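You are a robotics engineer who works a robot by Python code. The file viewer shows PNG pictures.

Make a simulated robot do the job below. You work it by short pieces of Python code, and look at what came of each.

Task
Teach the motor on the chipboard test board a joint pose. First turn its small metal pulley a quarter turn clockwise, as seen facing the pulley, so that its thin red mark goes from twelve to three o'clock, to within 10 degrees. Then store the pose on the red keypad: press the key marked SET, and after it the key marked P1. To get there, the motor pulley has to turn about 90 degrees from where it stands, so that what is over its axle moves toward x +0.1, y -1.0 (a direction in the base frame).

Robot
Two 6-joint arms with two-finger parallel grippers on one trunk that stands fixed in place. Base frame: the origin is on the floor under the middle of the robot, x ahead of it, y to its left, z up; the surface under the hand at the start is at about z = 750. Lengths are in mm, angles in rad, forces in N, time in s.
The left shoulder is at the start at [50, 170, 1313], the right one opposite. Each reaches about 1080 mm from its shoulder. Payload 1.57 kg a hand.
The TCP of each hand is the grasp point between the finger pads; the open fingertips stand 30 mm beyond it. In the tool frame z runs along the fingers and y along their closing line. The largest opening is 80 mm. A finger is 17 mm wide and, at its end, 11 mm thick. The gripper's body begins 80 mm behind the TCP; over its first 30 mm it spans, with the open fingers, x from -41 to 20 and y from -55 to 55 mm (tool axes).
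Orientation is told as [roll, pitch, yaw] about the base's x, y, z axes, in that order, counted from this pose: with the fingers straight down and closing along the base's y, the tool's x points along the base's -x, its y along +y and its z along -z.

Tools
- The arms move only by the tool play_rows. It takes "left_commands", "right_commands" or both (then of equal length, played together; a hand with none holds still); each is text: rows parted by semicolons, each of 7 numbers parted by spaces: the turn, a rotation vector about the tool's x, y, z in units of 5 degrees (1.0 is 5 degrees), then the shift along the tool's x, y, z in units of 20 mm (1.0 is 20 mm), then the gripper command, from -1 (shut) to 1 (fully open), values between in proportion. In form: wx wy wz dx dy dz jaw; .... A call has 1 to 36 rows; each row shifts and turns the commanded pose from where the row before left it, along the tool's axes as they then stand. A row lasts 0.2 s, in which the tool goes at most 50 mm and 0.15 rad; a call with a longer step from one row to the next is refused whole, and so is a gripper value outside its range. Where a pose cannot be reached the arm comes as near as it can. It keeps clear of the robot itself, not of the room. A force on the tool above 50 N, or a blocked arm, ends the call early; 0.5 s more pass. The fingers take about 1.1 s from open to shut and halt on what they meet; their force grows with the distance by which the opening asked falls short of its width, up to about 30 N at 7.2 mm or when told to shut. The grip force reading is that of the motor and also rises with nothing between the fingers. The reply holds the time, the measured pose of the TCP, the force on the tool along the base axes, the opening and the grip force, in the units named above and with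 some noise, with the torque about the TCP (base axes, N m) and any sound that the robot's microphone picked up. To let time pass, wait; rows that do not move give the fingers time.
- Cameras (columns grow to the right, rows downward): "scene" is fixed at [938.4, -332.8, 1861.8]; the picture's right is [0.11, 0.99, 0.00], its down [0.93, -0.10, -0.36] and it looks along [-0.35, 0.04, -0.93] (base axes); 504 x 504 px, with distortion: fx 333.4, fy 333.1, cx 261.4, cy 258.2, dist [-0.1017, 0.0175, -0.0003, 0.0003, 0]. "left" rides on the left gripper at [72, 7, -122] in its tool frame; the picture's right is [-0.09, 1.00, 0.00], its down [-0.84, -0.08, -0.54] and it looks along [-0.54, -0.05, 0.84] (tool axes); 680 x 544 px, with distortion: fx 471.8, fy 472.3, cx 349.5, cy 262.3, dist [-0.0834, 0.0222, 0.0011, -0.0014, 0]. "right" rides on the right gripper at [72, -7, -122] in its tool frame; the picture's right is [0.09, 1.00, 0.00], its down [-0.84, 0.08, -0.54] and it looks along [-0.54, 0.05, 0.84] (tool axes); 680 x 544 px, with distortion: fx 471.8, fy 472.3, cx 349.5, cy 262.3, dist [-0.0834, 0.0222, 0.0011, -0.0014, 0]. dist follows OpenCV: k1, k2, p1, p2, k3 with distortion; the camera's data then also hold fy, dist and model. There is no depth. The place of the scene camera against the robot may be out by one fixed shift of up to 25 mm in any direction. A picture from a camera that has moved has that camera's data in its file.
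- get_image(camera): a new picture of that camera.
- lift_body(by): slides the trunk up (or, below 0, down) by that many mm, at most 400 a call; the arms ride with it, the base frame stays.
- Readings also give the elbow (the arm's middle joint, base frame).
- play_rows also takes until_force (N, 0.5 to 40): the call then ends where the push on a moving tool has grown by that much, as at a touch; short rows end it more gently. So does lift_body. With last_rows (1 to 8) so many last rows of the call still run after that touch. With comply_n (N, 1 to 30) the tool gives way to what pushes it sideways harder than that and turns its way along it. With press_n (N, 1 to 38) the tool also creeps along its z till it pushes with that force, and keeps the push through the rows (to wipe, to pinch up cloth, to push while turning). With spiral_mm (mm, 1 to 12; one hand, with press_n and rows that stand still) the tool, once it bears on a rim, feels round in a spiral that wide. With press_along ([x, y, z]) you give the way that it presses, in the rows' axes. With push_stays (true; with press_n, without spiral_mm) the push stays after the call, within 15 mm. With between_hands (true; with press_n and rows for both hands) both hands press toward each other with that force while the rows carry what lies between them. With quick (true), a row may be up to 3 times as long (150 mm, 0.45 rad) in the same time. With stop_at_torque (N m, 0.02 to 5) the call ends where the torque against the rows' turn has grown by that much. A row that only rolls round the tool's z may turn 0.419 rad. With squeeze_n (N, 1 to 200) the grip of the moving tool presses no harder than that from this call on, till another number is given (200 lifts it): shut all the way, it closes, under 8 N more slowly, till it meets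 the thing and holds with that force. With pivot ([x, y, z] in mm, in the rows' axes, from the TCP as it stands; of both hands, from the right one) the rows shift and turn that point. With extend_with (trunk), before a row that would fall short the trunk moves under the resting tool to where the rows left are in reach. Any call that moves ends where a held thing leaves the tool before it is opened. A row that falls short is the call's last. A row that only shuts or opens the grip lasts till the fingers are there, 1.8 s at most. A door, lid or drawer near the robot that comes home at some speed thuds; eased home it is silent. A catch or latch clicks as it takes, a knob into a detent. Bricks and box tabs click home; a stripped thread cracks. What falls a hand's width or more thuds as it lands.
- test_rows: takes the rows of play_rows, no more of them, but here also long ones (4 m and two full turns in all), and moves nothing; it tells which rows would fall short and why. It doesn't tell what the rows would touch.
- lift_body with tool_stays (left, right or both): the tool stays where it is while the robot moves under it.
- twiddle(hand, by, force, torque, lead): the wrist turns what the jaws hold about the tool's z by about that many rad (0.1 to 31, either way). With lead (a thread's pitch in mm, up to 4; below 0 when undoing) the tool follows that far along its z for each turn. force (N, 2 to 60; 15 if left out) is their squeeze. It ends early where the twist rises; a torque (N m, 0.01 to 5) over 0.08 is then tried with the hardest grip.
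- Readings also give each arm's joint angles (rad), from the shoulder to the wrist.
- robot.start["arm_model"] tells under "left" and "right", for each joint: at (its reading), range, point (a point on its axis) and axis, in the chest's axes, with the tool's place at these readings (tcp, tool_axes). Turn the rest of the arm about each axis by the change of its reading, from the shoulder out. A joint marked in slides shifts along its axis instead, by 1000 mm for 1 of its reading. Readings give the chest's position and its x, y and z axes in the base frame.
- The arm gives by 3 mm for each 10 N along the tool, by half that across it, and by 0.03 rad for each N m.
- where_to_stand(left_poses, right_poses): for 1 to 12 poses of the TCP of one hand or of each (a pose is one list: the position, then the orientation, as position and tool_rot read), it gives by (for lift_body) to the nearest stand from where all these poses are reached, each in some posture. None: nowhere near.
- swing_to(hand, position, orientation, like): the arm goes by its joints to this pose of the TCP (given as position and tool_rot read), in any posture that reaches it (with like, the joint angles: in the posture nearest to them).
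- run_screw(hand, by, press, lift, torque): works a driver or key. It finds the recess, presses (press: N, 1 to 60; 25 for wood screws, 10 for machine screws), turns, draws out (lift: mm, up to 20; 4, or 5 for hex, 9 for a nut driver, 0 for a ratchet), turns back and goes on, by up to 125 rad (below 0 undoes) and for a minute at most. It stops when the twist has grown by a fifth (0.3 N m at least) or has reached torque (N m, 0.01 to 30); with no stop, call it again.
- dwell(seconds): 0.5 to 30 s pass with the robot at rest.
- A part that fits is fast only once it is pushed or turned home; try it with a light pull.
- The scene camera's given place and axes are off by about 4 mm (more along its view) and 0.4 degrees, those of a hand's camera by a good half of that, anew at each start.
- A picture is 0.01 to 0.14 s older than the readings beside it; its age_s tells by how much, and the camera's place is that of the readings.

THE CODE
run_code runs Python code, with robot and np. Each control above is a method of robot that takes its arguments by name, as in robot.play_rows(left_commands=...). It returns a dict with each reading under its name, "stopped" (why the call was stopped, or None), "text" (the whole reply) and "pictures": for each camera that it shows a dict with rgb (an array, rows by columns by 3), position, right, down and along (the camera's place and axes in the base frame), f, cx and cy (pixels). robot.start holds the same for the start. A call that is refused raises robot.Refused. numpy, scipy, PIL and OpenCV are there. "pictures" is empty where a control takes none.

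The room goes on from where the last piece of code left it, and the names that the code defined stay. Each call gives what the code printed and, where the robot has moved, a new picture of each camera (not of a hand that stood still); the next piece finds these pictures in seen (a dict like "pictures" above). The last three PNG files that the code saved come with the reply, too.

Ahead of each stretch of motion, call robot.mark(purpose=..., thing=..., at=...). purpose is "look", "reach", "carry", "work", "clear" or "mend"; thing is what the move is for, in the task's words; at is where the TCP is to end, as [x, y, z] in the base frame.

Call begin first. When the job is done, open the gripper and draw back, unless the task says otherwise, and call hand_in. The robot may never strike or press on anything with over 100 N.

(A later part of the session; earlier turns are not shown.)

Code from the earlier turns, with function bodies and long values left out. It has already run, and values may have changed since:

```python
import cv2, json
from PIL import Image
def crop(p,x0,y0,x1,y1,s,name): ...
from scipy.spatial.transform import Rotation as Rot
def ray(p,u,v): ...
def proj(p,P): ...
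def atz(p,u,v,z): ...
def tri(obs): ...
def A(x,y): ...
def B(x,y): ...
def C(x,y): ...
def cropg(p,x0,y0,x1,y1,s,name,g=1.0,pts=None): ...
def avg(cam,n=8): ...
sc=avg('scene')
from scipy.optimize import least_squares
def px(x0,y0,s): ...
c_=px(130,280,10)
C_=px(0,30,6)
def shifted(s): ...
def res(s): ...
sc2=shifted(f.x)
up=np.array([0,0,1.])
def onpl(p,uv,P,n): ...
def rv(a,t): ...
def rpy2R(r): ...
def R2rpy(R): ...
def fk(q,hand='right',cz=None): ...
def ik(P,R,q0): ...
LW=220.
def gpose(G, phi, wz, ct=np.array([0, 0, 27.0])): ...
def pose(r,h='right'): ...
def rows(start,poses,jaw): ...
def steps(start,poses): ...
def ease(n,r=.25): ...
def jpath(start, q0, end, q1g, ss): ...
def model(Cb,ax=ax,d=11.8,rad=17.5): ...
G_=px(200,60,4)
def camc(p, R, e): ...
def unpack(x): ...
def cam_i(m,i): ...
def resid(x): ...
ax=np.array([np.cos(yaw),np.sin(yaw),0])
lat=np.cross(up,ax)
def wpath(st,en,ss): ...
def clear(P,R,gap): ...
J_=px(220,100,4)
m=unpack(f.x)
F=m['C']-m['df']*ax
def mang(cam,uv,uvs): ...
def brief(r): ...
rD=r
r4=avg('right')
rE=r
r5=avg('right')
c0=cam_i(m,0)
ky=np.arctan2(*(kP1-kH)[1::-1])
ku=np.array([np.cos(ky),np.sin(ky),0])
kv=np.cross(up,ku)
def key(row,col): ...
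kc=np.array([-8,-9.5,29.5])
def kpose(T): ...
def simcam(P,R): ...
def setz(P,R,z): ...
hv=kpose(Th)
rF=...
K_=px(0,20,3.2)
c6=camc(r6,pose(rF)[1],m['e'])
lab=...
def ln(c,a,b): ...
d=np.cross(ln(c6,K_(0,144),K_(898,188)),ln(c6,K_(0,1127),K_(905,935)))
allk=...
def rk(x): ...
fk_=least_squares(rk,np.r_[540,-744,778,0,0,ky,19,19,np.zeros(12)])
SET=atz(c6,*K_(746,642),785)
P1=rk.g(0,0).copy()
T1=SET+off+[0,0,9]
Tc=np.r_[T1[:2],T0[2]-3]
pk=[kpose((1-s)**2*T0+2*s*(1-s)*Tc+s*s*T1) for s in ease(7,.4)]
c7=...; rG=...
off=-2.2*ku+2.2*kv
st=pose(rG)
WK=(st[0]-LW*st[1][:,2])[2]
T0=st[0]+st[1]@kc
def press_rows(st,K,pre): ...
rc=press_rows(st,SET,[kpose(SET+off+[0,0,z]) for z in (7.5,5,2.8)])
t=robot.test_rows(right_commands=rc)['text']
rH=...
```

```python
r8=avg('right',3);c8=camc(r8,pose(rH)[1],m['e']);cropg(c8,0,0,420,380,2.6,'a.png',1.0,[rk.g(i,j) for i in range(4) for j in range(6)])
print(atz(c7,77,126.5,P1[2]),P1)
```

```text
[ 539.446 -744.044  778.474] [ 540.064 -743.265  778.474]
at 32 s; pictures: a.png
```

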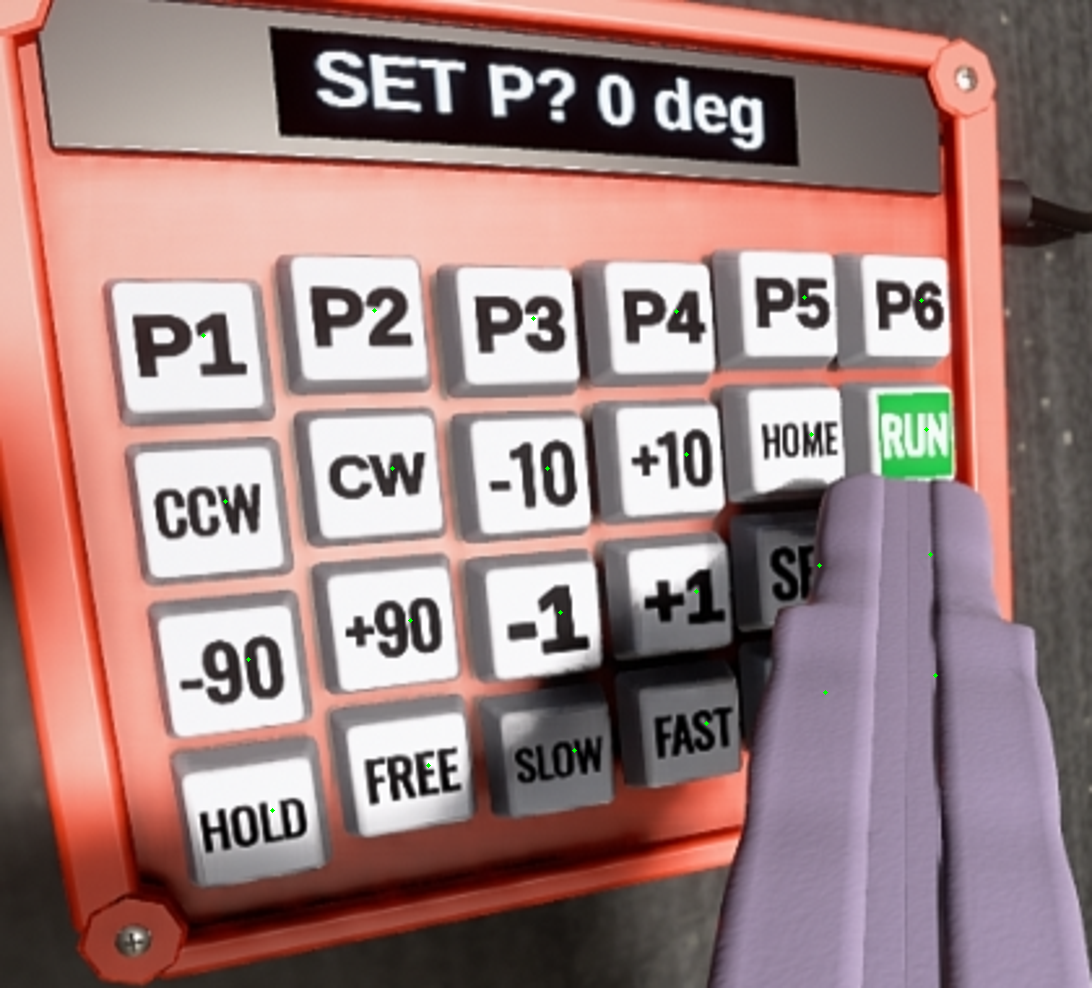

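```python
def align(c,pairs):
    # small rotation of the camera so that known points fit
    def mk(w):
        q=dict(c);Q=Rot.from_rotvec(w).as_matrix()
        for k in('right','down','along'):q[k]=Q@c[k]
        return q
    s=least_squares(lambda w:np.concatenate([proj(mk(w),X)[0]-uv for X,uv in pairs]),np.zeros(3));print(np.round(s.fun,1));return mk(s.x)
b=m['b'];C=m['C'];bolt=lambda a,c:C+a*b*lat+c*b*up-.5*ax
L_=px(230,170,4)
c4=align(camc(r4,pose(rD)[1],m['e']),[(bolt(-1,1),J_(542,126)),(bolt(1,1),J_(155,332)),(bolt(-1,-1),J_(861,394)),(C-m['dsh']*ax,J_(501,508))])
c5=align(camc(r5,pose(rE)[1],m['e']),[(bolt(-1,1),L_(805,32)),(bolt(1,1),L_(508,172)),(bolt(-1,-1),(476.5,223))])
out=[]
ang=np.radians(np.arange(-110,130,.25));dd=np.linspace(1,14,110)
for c in (cam_i(m,2),cam_i(m,3),c4,c5):
    X=C[None,None]-dd[:,None,None]*ax+15.7*(np.cos(ang)[None,:,None]*up-np.sin(ang)[None,:,None]*lat)
    uv=proj(c,X.reshape(-1,3)).reshape(len(dd),len(ang),2).astype(np.float32)
    im=cv2.remap(np.asarray(c['rgb'],np.float32),uv[...,0],uv[...,1],cv2.INTER_CUBIC).clip(0,255).astype(np.uint8)
    bar=np.full((22,len(ang),3),255,np.uint8)
    for a in range(-90,121,30): cv2.putText(bar,'|%d'%a,((a+110)*4-2,16),0,.5,(0,0,0))
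    out+=[im,bar]
Image.fromarray(np.vstack(out)).save('a.png')
s9=avg('scene')
Image.fromarray(np.hstack([(255*(np.asarray(p['rgb'])[322:358,148:182]/255)**3).astype(np.uint8) for p in(sc,s9)])).resize((68*16,36*16),Image.NEAREST).save('b.png')
```

```text
[ 0.6 -0.9 -0.2  0.  -0.5 -0.2  0.2  1.2]
[ 0.3 -0.2  0.   0.2 -0.3  0. ]
at 32 s; pictures: a.png, b.png
```

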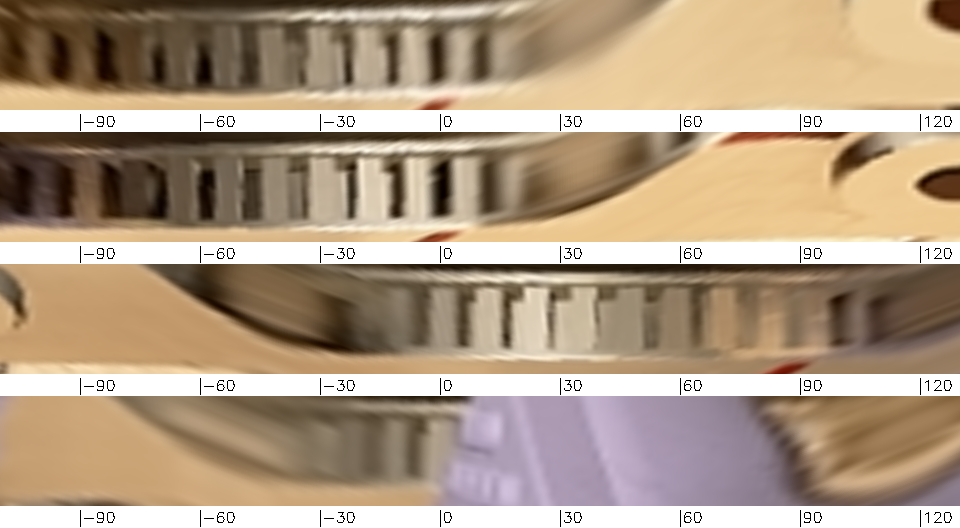

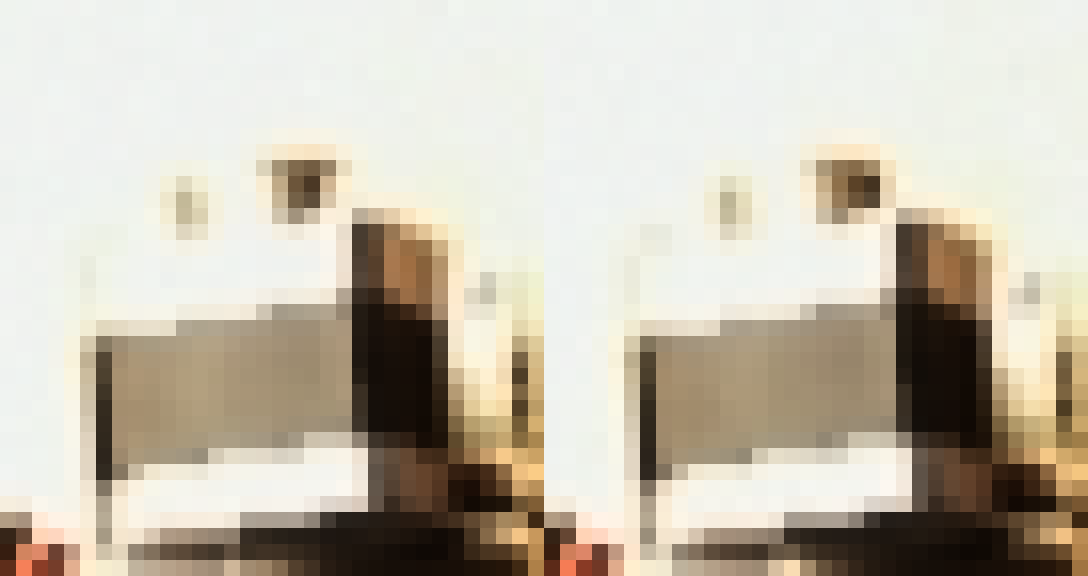

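```python
Pa=atz(c8,190/2.6-.5,345/2.6-.5,778.5);Pb=atz(c7,77,126.5,778.5);P1=.6*Pa+.4*Pb;print(Pa,Pb)
st=pose(rH);WK=(st[0]-LW*st[1][:,2])[2];T0=st[0]+st[1]@kc;T1=P1+off+[0,0,8]
Ta=T0+(T1-T0)*[.2,.2,0]+[0,0,6];Tb=T1+[0,0,16]
pk=[kpose((1-s)**3*T0+3*s*(1-s)**2*Ta+3*s*s*(1-s)*Tb+s**3*T1) for s in ease(9,.4)]
rc=rows(st,pk,-1);t=robot.test_rows(right_commands=rc)['text'];print(t,steps(st,pk))
assert 'every row' in t
robot.mark(purpose='reach',thing='key marked P1',at=[float(v) for v in pk[-1][0]])
r=robot.play_rows(right_commands=rc);brief(r);rI=r
r9=robot.get_image(camera='right')['pictures']['right'];c9=camc(r9,pose(rI)[1],m['e']);cropg(c9,240,0,600,330,3,'a.png',1.0,[rk.g(i,j) for i in range(4) for j in range(6)])
P,R=pose(rI);print(P+R@kc-P1)
```

```text
[ 539.044 -741.733  778.5  ] [ 539.443 -744.042  778.5  ]
every row is in reach (np.float64(17.20389688193812), 0.025786178926719108)
{'stopped': None, 'time_s': 34.2, 'right_position': [533.8, -733.1, 817.0], 'right_tool_rot': [0.573, 0.378, -3.114], 'right_contact_force': [0.4, -0.1, 0.3], 'right_wrist_torque': [0.05, -0.01, 0.03], 'right_finger_gap': 0.0, 'right_grasp_force': 12.2}
[-1.57   1.648  7.722]
at 34 s; pictures: scene, right, a.png
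```

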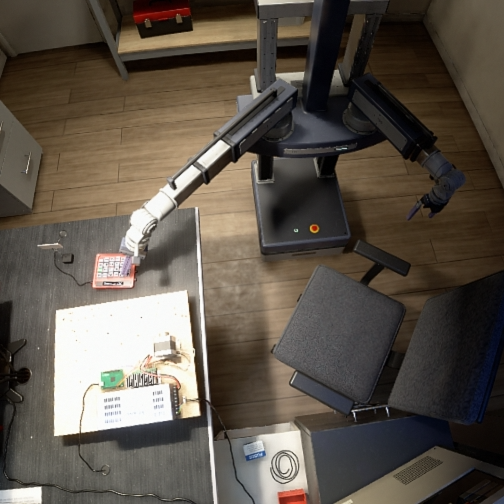

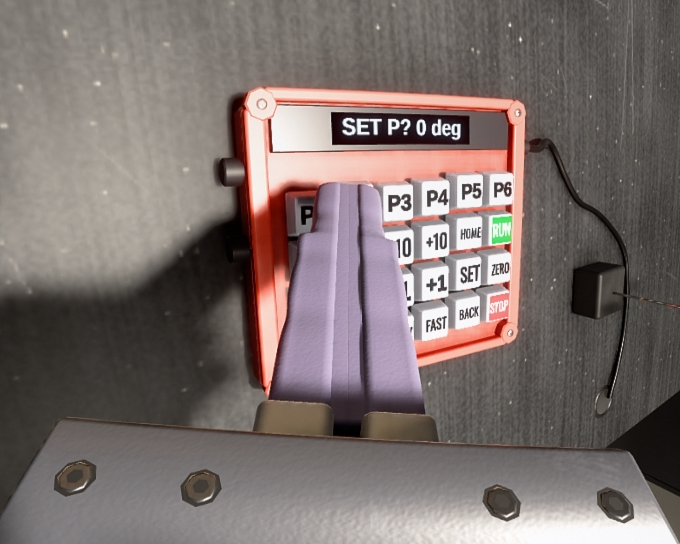

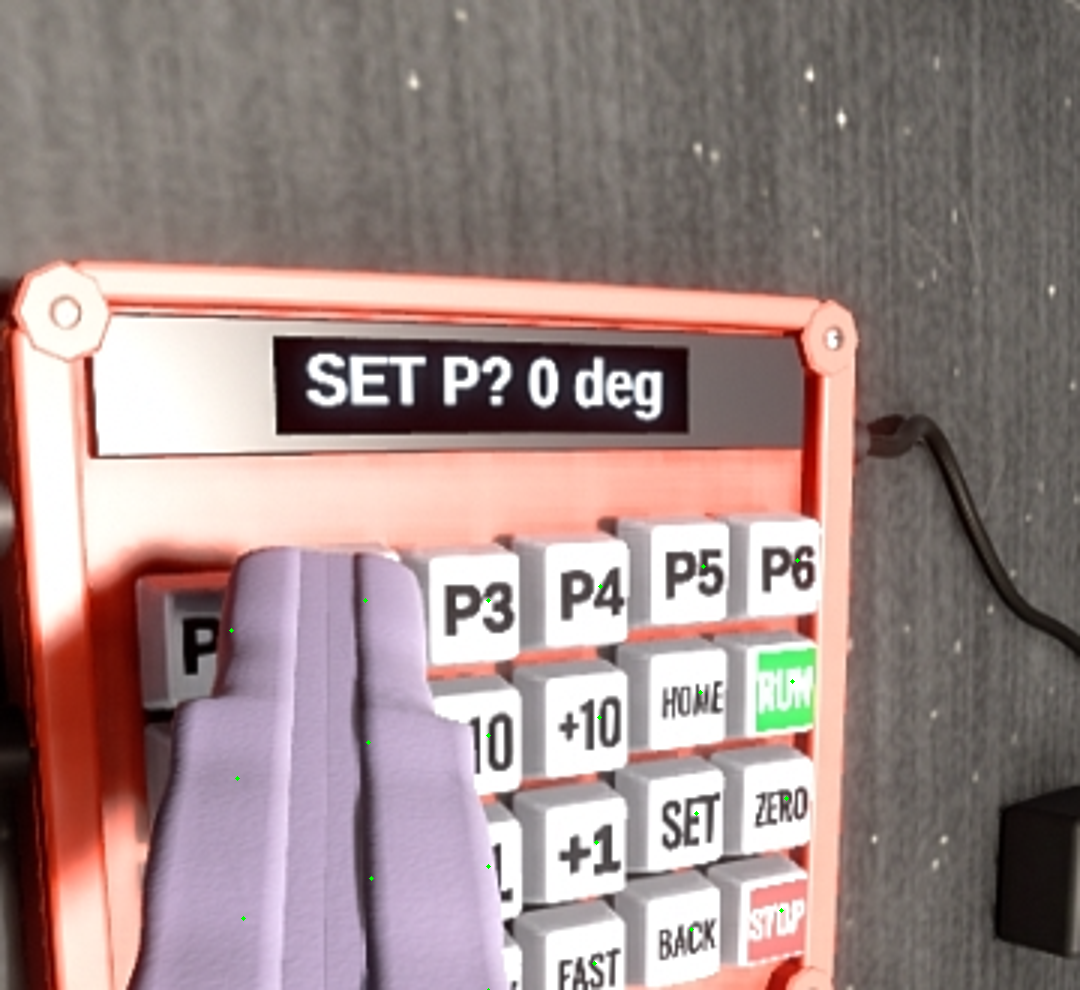

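```python
P1=np.array([539.1,-742.0,778.5]);off=-2.2*ku+2.6*kv
st=pose(rI);WK=(st[0]-LW*st[1][:,2])[2]
rc=press_rows(st,P1,[kpose(P1+off+[0,0,z]) for z in (5.5,3)])
t=robot.test_rows(right_commands=rc)['text'];print(t);assert 'every row' in t
robot.mark(purpose='work',thing='key marked P1',at=[float(v) for v in kpose(P1+off+[0,0,-4])[0]])
r=robot.play_rows(right_commands=rc,until_force=4,last_rows=3);print(r['text']);rJ=r
P,R=pose(r);print(P+R@kc-P1)
r10=robot.get_image(camera='right')['pictures']['right'];cropg(r10,220,60,580,400,3,'a.png')
```

```text
every row is in reach
time_s: 37.7
left_position: [423.4, 350.4, 771.0]
left_tool_rot: [0.001, 0.001, -0.001]
left_contact_force: [0.7, 0.0, -0.6]
left_wrist_torque: [0.01, 0.0, 0.03]
left_finger_gap: 79.9
left_grasp_force: 0.0
left_joint angles: [0.449, 0.0, 0.002, 0.012, 0.0, -1.571, -0.449]
left_elbow: [335.6, 306.4, 991.3]
right_position: [534.4, -731.1, 813.5]
right_tool_rot: [0.544, 0.351, -3.119]
right_contact_force: [1.1, -0.5, 0.3]
right_wrist_torque: [0.03, 0.02, 0.01]
right_finger_gap: 0.0
right_grasp_force: 11.6
right_joint angles: [0.822, 0.0, 0.106, 0.106, -0.152, -0.948, 2.443]
right_elbow: [402.1, -544.5, 992.9]
right joints allow a turn about the tool's z of: [0.0, 0.0]
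a touch in row 11; it went on from row 12
trunk travel left (down, up): [-496.0, 474.0]
chest position: [-0.0, -0.3, 989.9]
chest axes: [[1.0, 0.0, -0.0001], [0.0, 1.0, 0.0004], [0.0001, -0.0004, 1.0]]
heard: click
[-1.682  3.827  3.93 ]
at 38 s; pictures: scene, right, a.png
```

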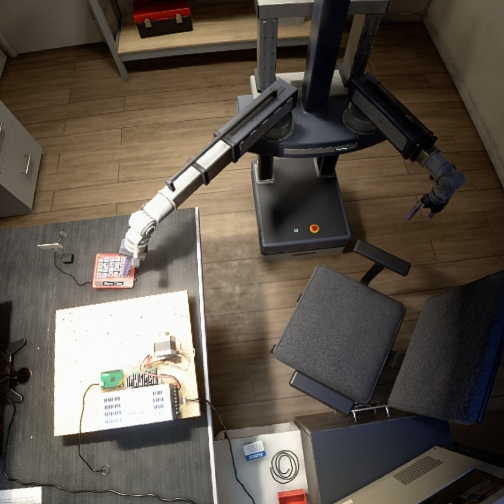

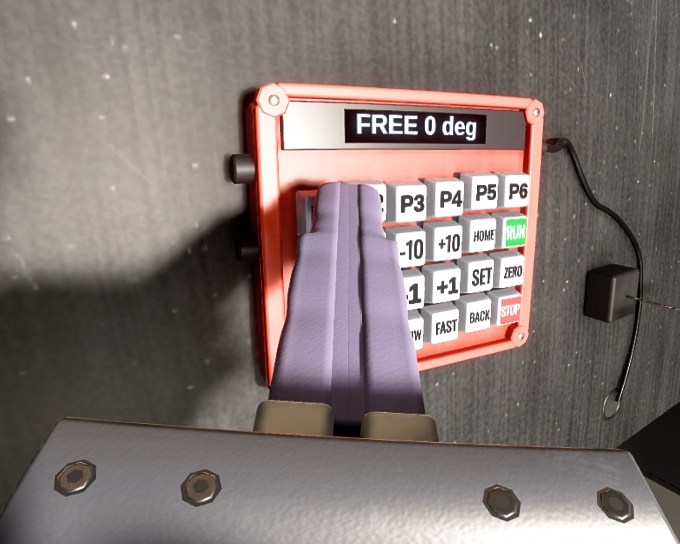

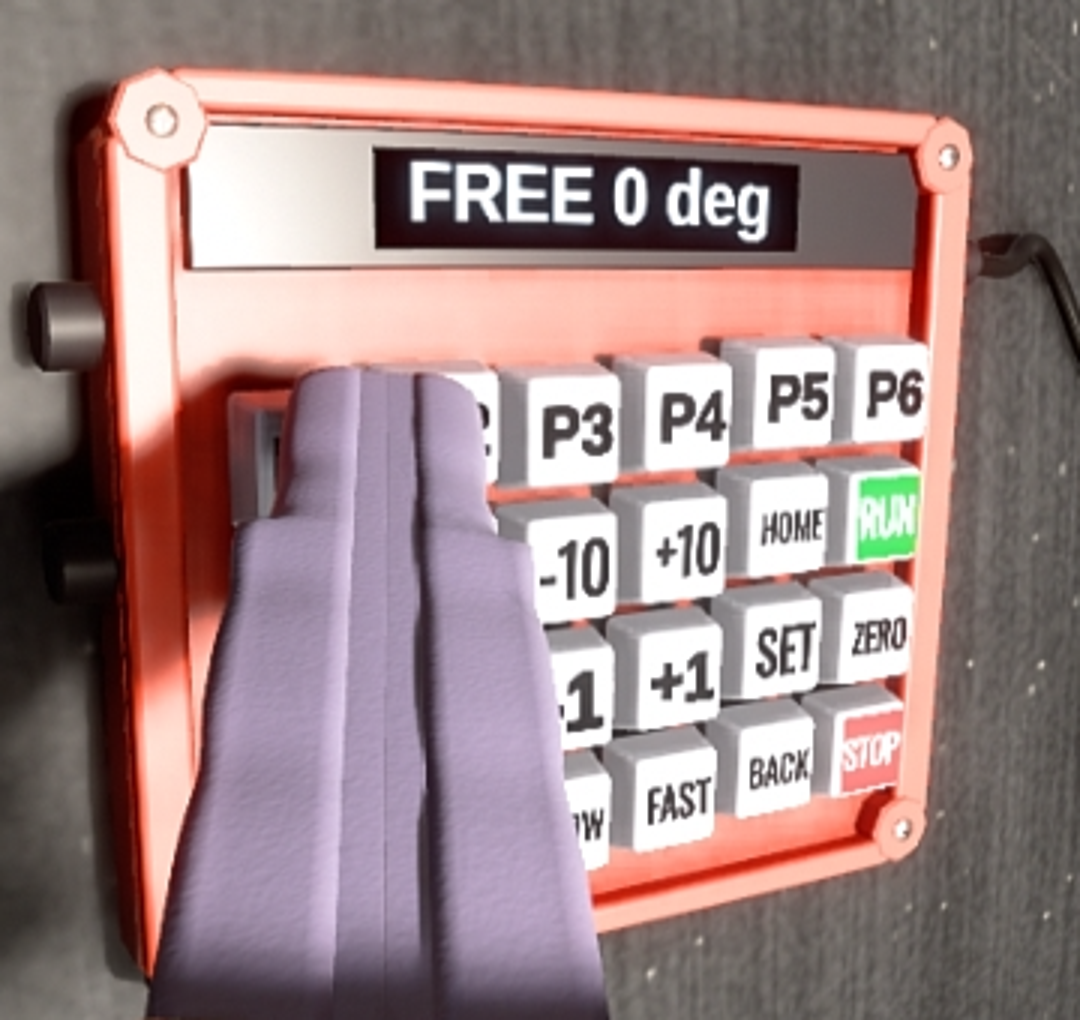

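```python
st=pose(rJ);WK=(st[0]-LW*st[1][:,2])[2];z0=(st[0]+st[1]@kc)[2]
th=np.radians(17);hd=np.array([np.cos(-.33),np.sin(-.33),0]);z=hd*np.cos(th)-up*np.sin(th);x=up*np.cos(th)+hd*np.sin(th)
Re=np.stack([x,np.cross(z,x),z],1);We=np.array([365,-555,WK]);en=(We+LW*z,Re);z1=(en[0]+Re@kc)[2]
ss=ease(13,.3);pk,qk=jpath(st,rJ['right_joint angles'],en,[.88,0,.05,.05,1,-.6,2.],ss)
print(qk,steps(st,pk))
pk=[setz(P,R,z0+(z1-z0)*(1-(1-s)**1.3)) for (P,R),s in zip(pk,ss)]
for P,R in pk: print(P+R@kc)
print(proj(simcam(*en),F))
rc=rows(st,pk,[-1,-1,-1,-.6,-.2,.2,.6]+[1]*6);t=robot.test_rows(right_commands=rc)['text'];print(t,steps(st,pk));assert 'every row' in t
robot.mark(purpose='clear',thing='red keypad',at=[float(v) for v in en[0]])
r=robot.play_rows(right_commands=rc);print(r['text']);rK=r
r11=avg('right');c11=camc(r11,pose(rK)[1],m['e']);u,v=proj(c11,F)[0].astype(int);print(u,v)
cropg(r11,u-50,v-55,u+50,v+45,10,'a.png',1.2)
s10=avg('scene')
for n,(y0,y1,x0,x1) in {'keypad':(245,295,85,145),'board':(285,440,45,210)}.items():
    g=[np.asarray(p['rgb'])[y0:y1,x0:x1].mean(2).astype(np.float32) for p in(sc,s10)]
    print(n,cv2.findTransformECC(g[0],g[1],np.eye(2,3,dtype=np.float32),cv2.MOTION_EUCLIDEAN))
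```

```text
[ 0.885  0.     0.049  0.049  1.044 -0.622  2.012] (np.float64(17.029482610750666), 0.09882542262680089)
[ 542.052 -738.462  785.664]
[ 554.972 -736.743  794.741]
[ 572.455 -728.802  807.945]
[ 588.739 -714.567  822.875]
[ 600.153 -697.989  837.418]
[ 606.901 -681.538  851.313]
[ 609.805 -666.459  864.479]
[ 609.668 -653.303  876.809]
[ 607.122 -642.229  888.143]
[ 602.674 -633.306  898.095]
[ 597.509 -627.148  905.258]
[ 593.295 -623.693  908.901]
[ 591.589 -622.571  909.668]
[[217.898 120.824]]
every row is in reach (np.float64(22.595951029704867), 0.1334976770603123)
time_s: 39.2
left_position: [423.3, 350.4, 771.1]
left_tool_rot: [0.001, 0.001, -0.001]
left_contact_force: [0.0, -0.4, 0.1]
left_wrist_torque: [-0.01, -0.03, -0.01]
left_finger_gap: 79.9
left_grasp_force: 0.0
left_joint angles: [0.449, 0.0, 0.002, 0.012, 0.0, -1.571, -0.449]
left_elbow: [335.6, 306.4, 991.3]
right_position: [562.6, -722.0, 837.6]
right_tool_rot: [0.592, 0.58, -3.038]
right_contact_force: [0.0, 0.9, 0.8]
right_wrist_torque: [0.0, 0.01, 0.0]
right_finger_gap: 16.1
right_grasp_force: 0.0
right_joint angles: [0.833, 0.0, 0.098, 0.098, 0.049, -0.768, 2.367]
right_elbow: [383.3, -535.5, 990.1]
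right hand out of reach, approached as far as the arm can: row 4 (row 4: the arm can't take that pose from this posture; short by 24.0 mm and 0.14 rad)
right joints allow a turn about the tool's z of: [0.524, -5.236]
trunk travel left (down, up): [-496.0, 474.0]
chest position: [-0.1, -0.3, 989.9]
chest axes: [[1.0, 0.0, 0.0], [0.0, 1.0, 0.0004], [0.0, -0.0004, 1.0]]
-2217 -3528
keypad (0.8165095702264067, array([[ 0.999, -0.043,  0.614],
       [ 0.043,  0.999, -0.813]], dtype=float32))
board (0.999219383320302, array([[ 1.   , -0.   ,  0.027],
       [ 0.   ,  1.   , -0.003]], dtype=float32))
at 39 s; pictures: scene, right, a.png
```

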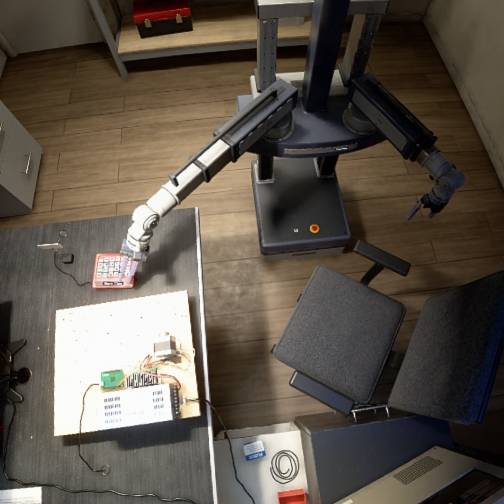

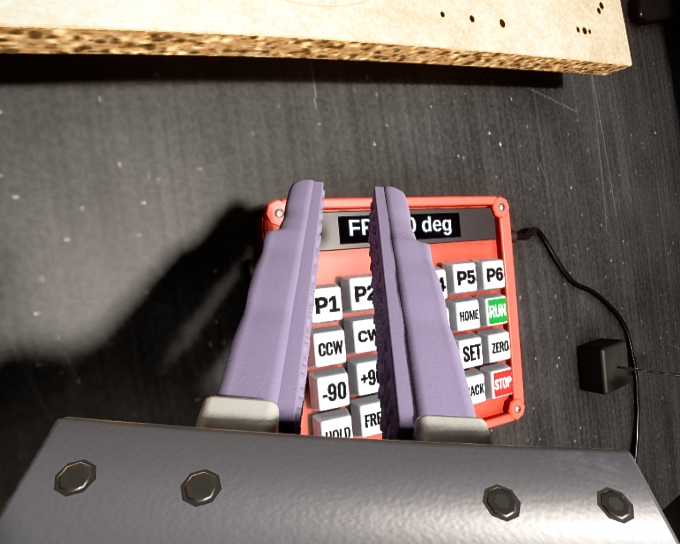

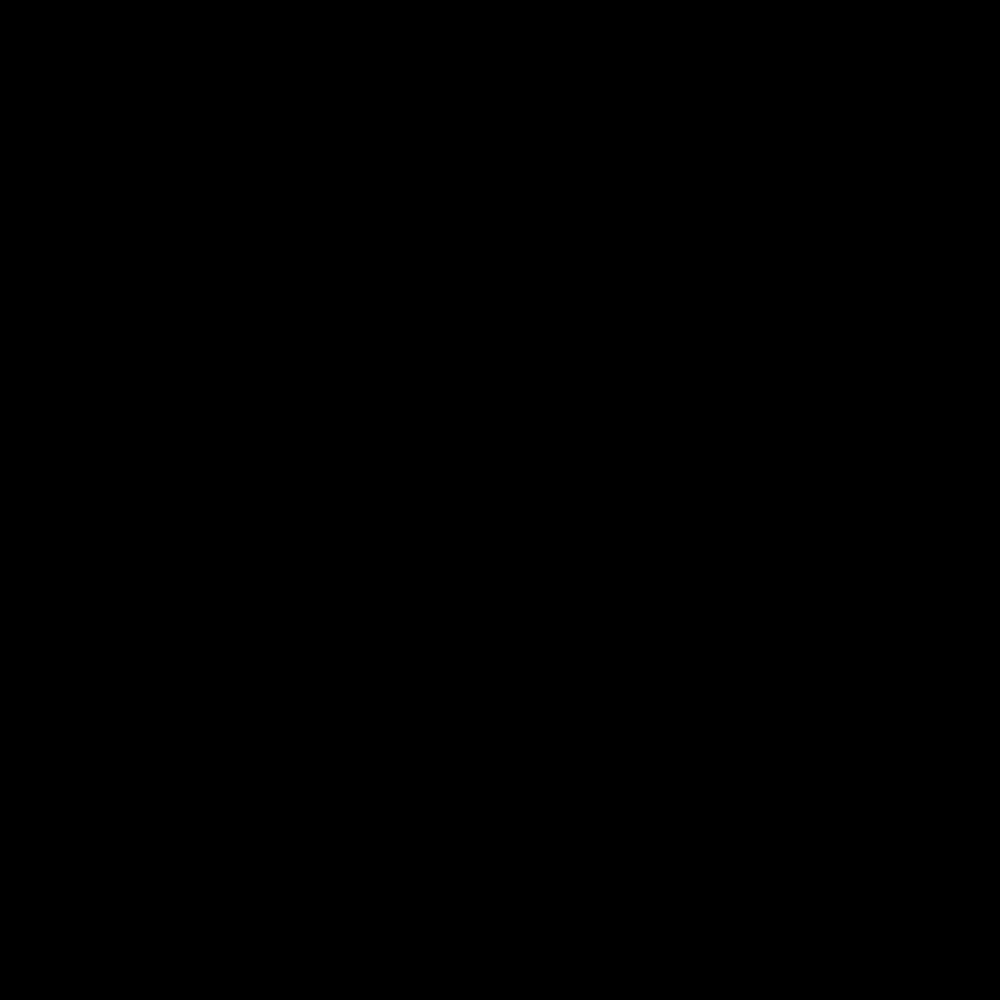

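```python
print([round((pose(q)[0]-LW*pose(q)[1][:,2])[2],2) for q in(rE,rF,rG,rH,rI,rJ,rK)])
st=pose(rK);z0=(st[0]+st[1]@kc)[2]
We=np.array([365,-555,990.2]);en=(We+LW*z,Re);z1=(en[0]+Re@kc)[2]
ss=ease(11,.3);pk,qk=jpath(st,rK['right_joint angles'],en,[.88,0,.05,.05,1,-.6,2.],ss)
pk=[setz(P,R,z0+(z1-z0)*(1-(1-s)**1.2)) for (P,R),s in zip(pk,ss)]
pk=[(P+[0,0,990.2-(P-LW*R[:,2])[2]],R) for P,R in pk]
for P,R in pk[::2]: print(P+R@kc)
rc=rows(st,pk,[-.4,-.1,.2,.5,.8]+[1]*6);t=robot.test_rows(right_commands=rc)['text'];print(t,steps(st,pk));assert 'every row' in t
robot.mark(purpose='clear',thing='red keypad',at=[float(v) for v in en[0]])
r=robot.play_rows(right_commands=rc);print(r['text']);rL=r
r11=avg('right');c11=camc(r11,pose(rL)[1],m['e']);u,v=proj(c11,F)[0].astype(int);print(u,v)
cropg(r11,u-50,v-55,u+50,v+45,10,'a.png',1.2)
s10=avg('scene')
for n,(y0,y1,x0,x1) in {'keypad':(250,292,88,140),'board':(330,440,45,210)}.items():
    g=[np.asarray(p['rgb'])[y0:y1,x0:x1].mean(2).astype(np.float32) for p in(sc,s10)]
    print(n,cv2.findTransformECC(g[0],g[1],np.eye(2,3,dtype=np.float32),cv2.MOTION_EUCLIDEAN))
```

```text
[np.float64(989.86), np.float64(990.07), np.float64(990.92), np.float64(989.51), np.float64(988.81), np.float64(990.26), np.float64(990.31)]
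[ 576.213 -727.284  811.512]
[ 593.231 -707.565  833.254]
[ 603.828 -678.377  859.268]
[ 604.065 -651.506  883.153]
[ 597.02  -630.543  902.965]
[ 591.589 -622.571  909.603]
every row is in reach (np.float64(18.199973688511104), 0.10453415798733805)
time_s: 42.1
left_position: [423.3, 350.5, 771.1]
left_tool_rot: [0.0, 0.001, -0.001]
left_contact_force: [-0.4, 0.3, 0.7]
left_wrist_torque: [-0.03, -0.01, 0.0]
left_finger_gap: 79.9
left_grasp_force: 0.0
left_joint angles: [0.449, 0.0, 0.002, 0.012, 0.0, -1.571, -0.449]
left_elbow: [335.6, 306.4, 991.3]
right_position: [563.8, -625.4, 925.2]
right_tool_rot: [0.005, 1.272, 2.816]
right_contact_force: [-0.2, 0.9, 0.3]
right_wrist_torque: [0.03, 0.0, -0.01]
right_finger_gap: 79.7
right_grasp_force: 0.1
right_joint angles: [0.887, 0.0, 0.049, 0.049, 1.044, -0.623, 2.011]
right_elbow: [300.2, -475.6, 990.3]
right joints allow a turn about the tool's z of: [0.873, -4.887]
trunk travel left (down, up): [-496.0, 474.0]
chest position: [-0.2, -0.2, 989.9]
chest axes: [[1.0, 0.0, 0.0001], [0.0, 1.0, 0.0003], [-0.0001, -0.0003, 1.0]]
217 119
keypad (0.9692405836560392, array([[ 1.   ,  0.016, -0.638],
       [-0.016,  1.   ,  0.451]], dtype=float32))
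board (0.9999575693619849, array([[ 1.   , -0.   ,  0.002],
       [ 0.   ,  1.   , -0.006]], dtype=float32))
at 42 s; pictures: scene, right, a.png
```

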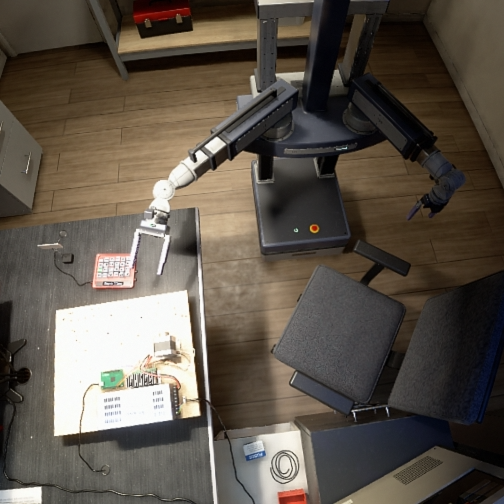

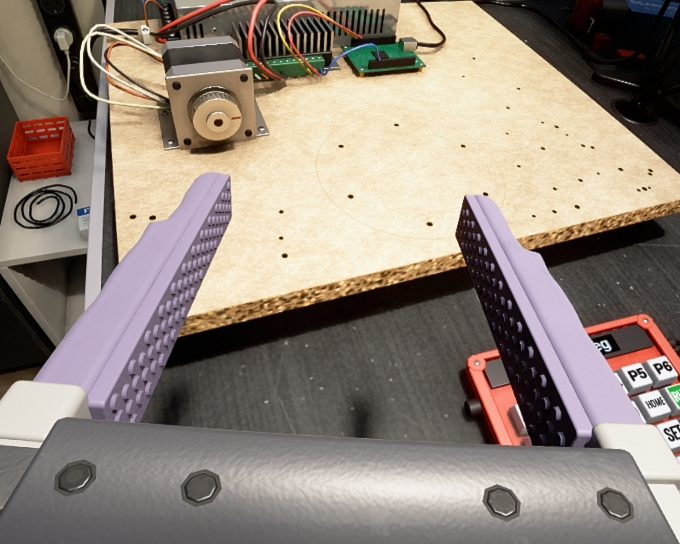

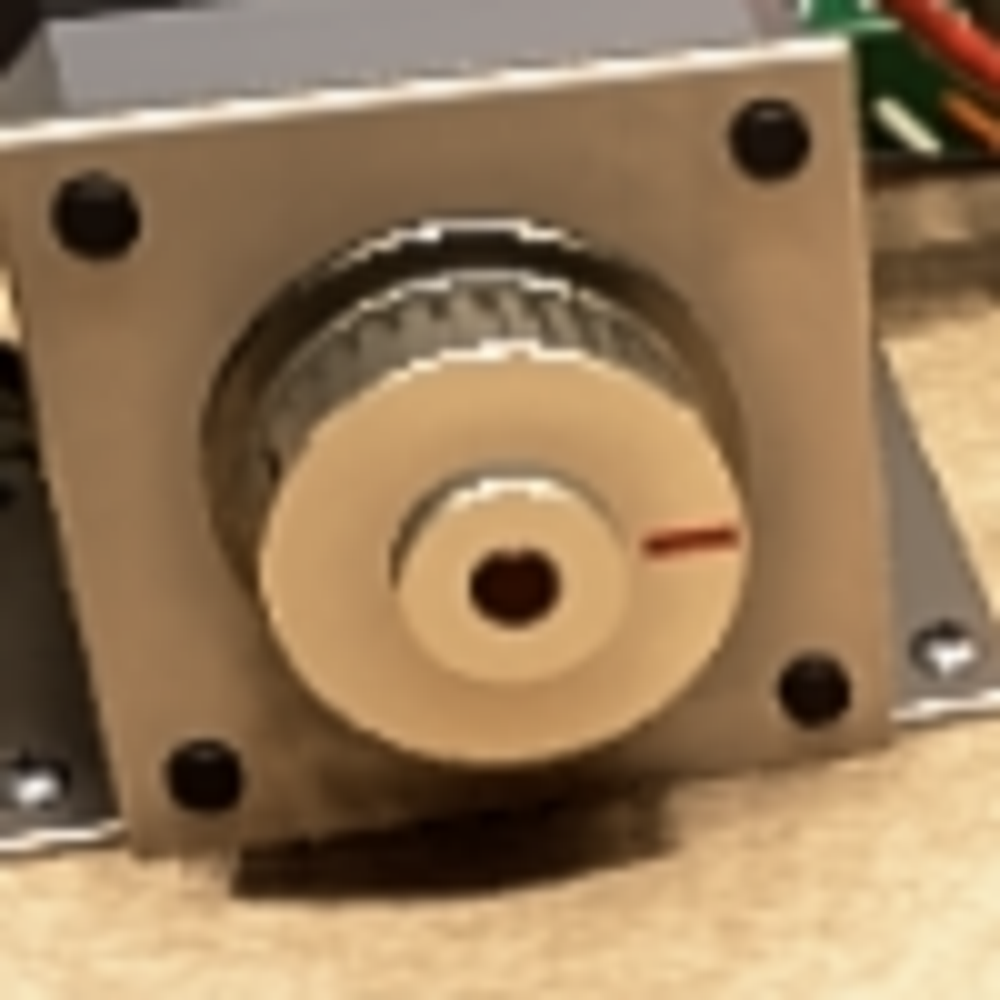

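Request:
hand_in()

```text
Handed in.
```

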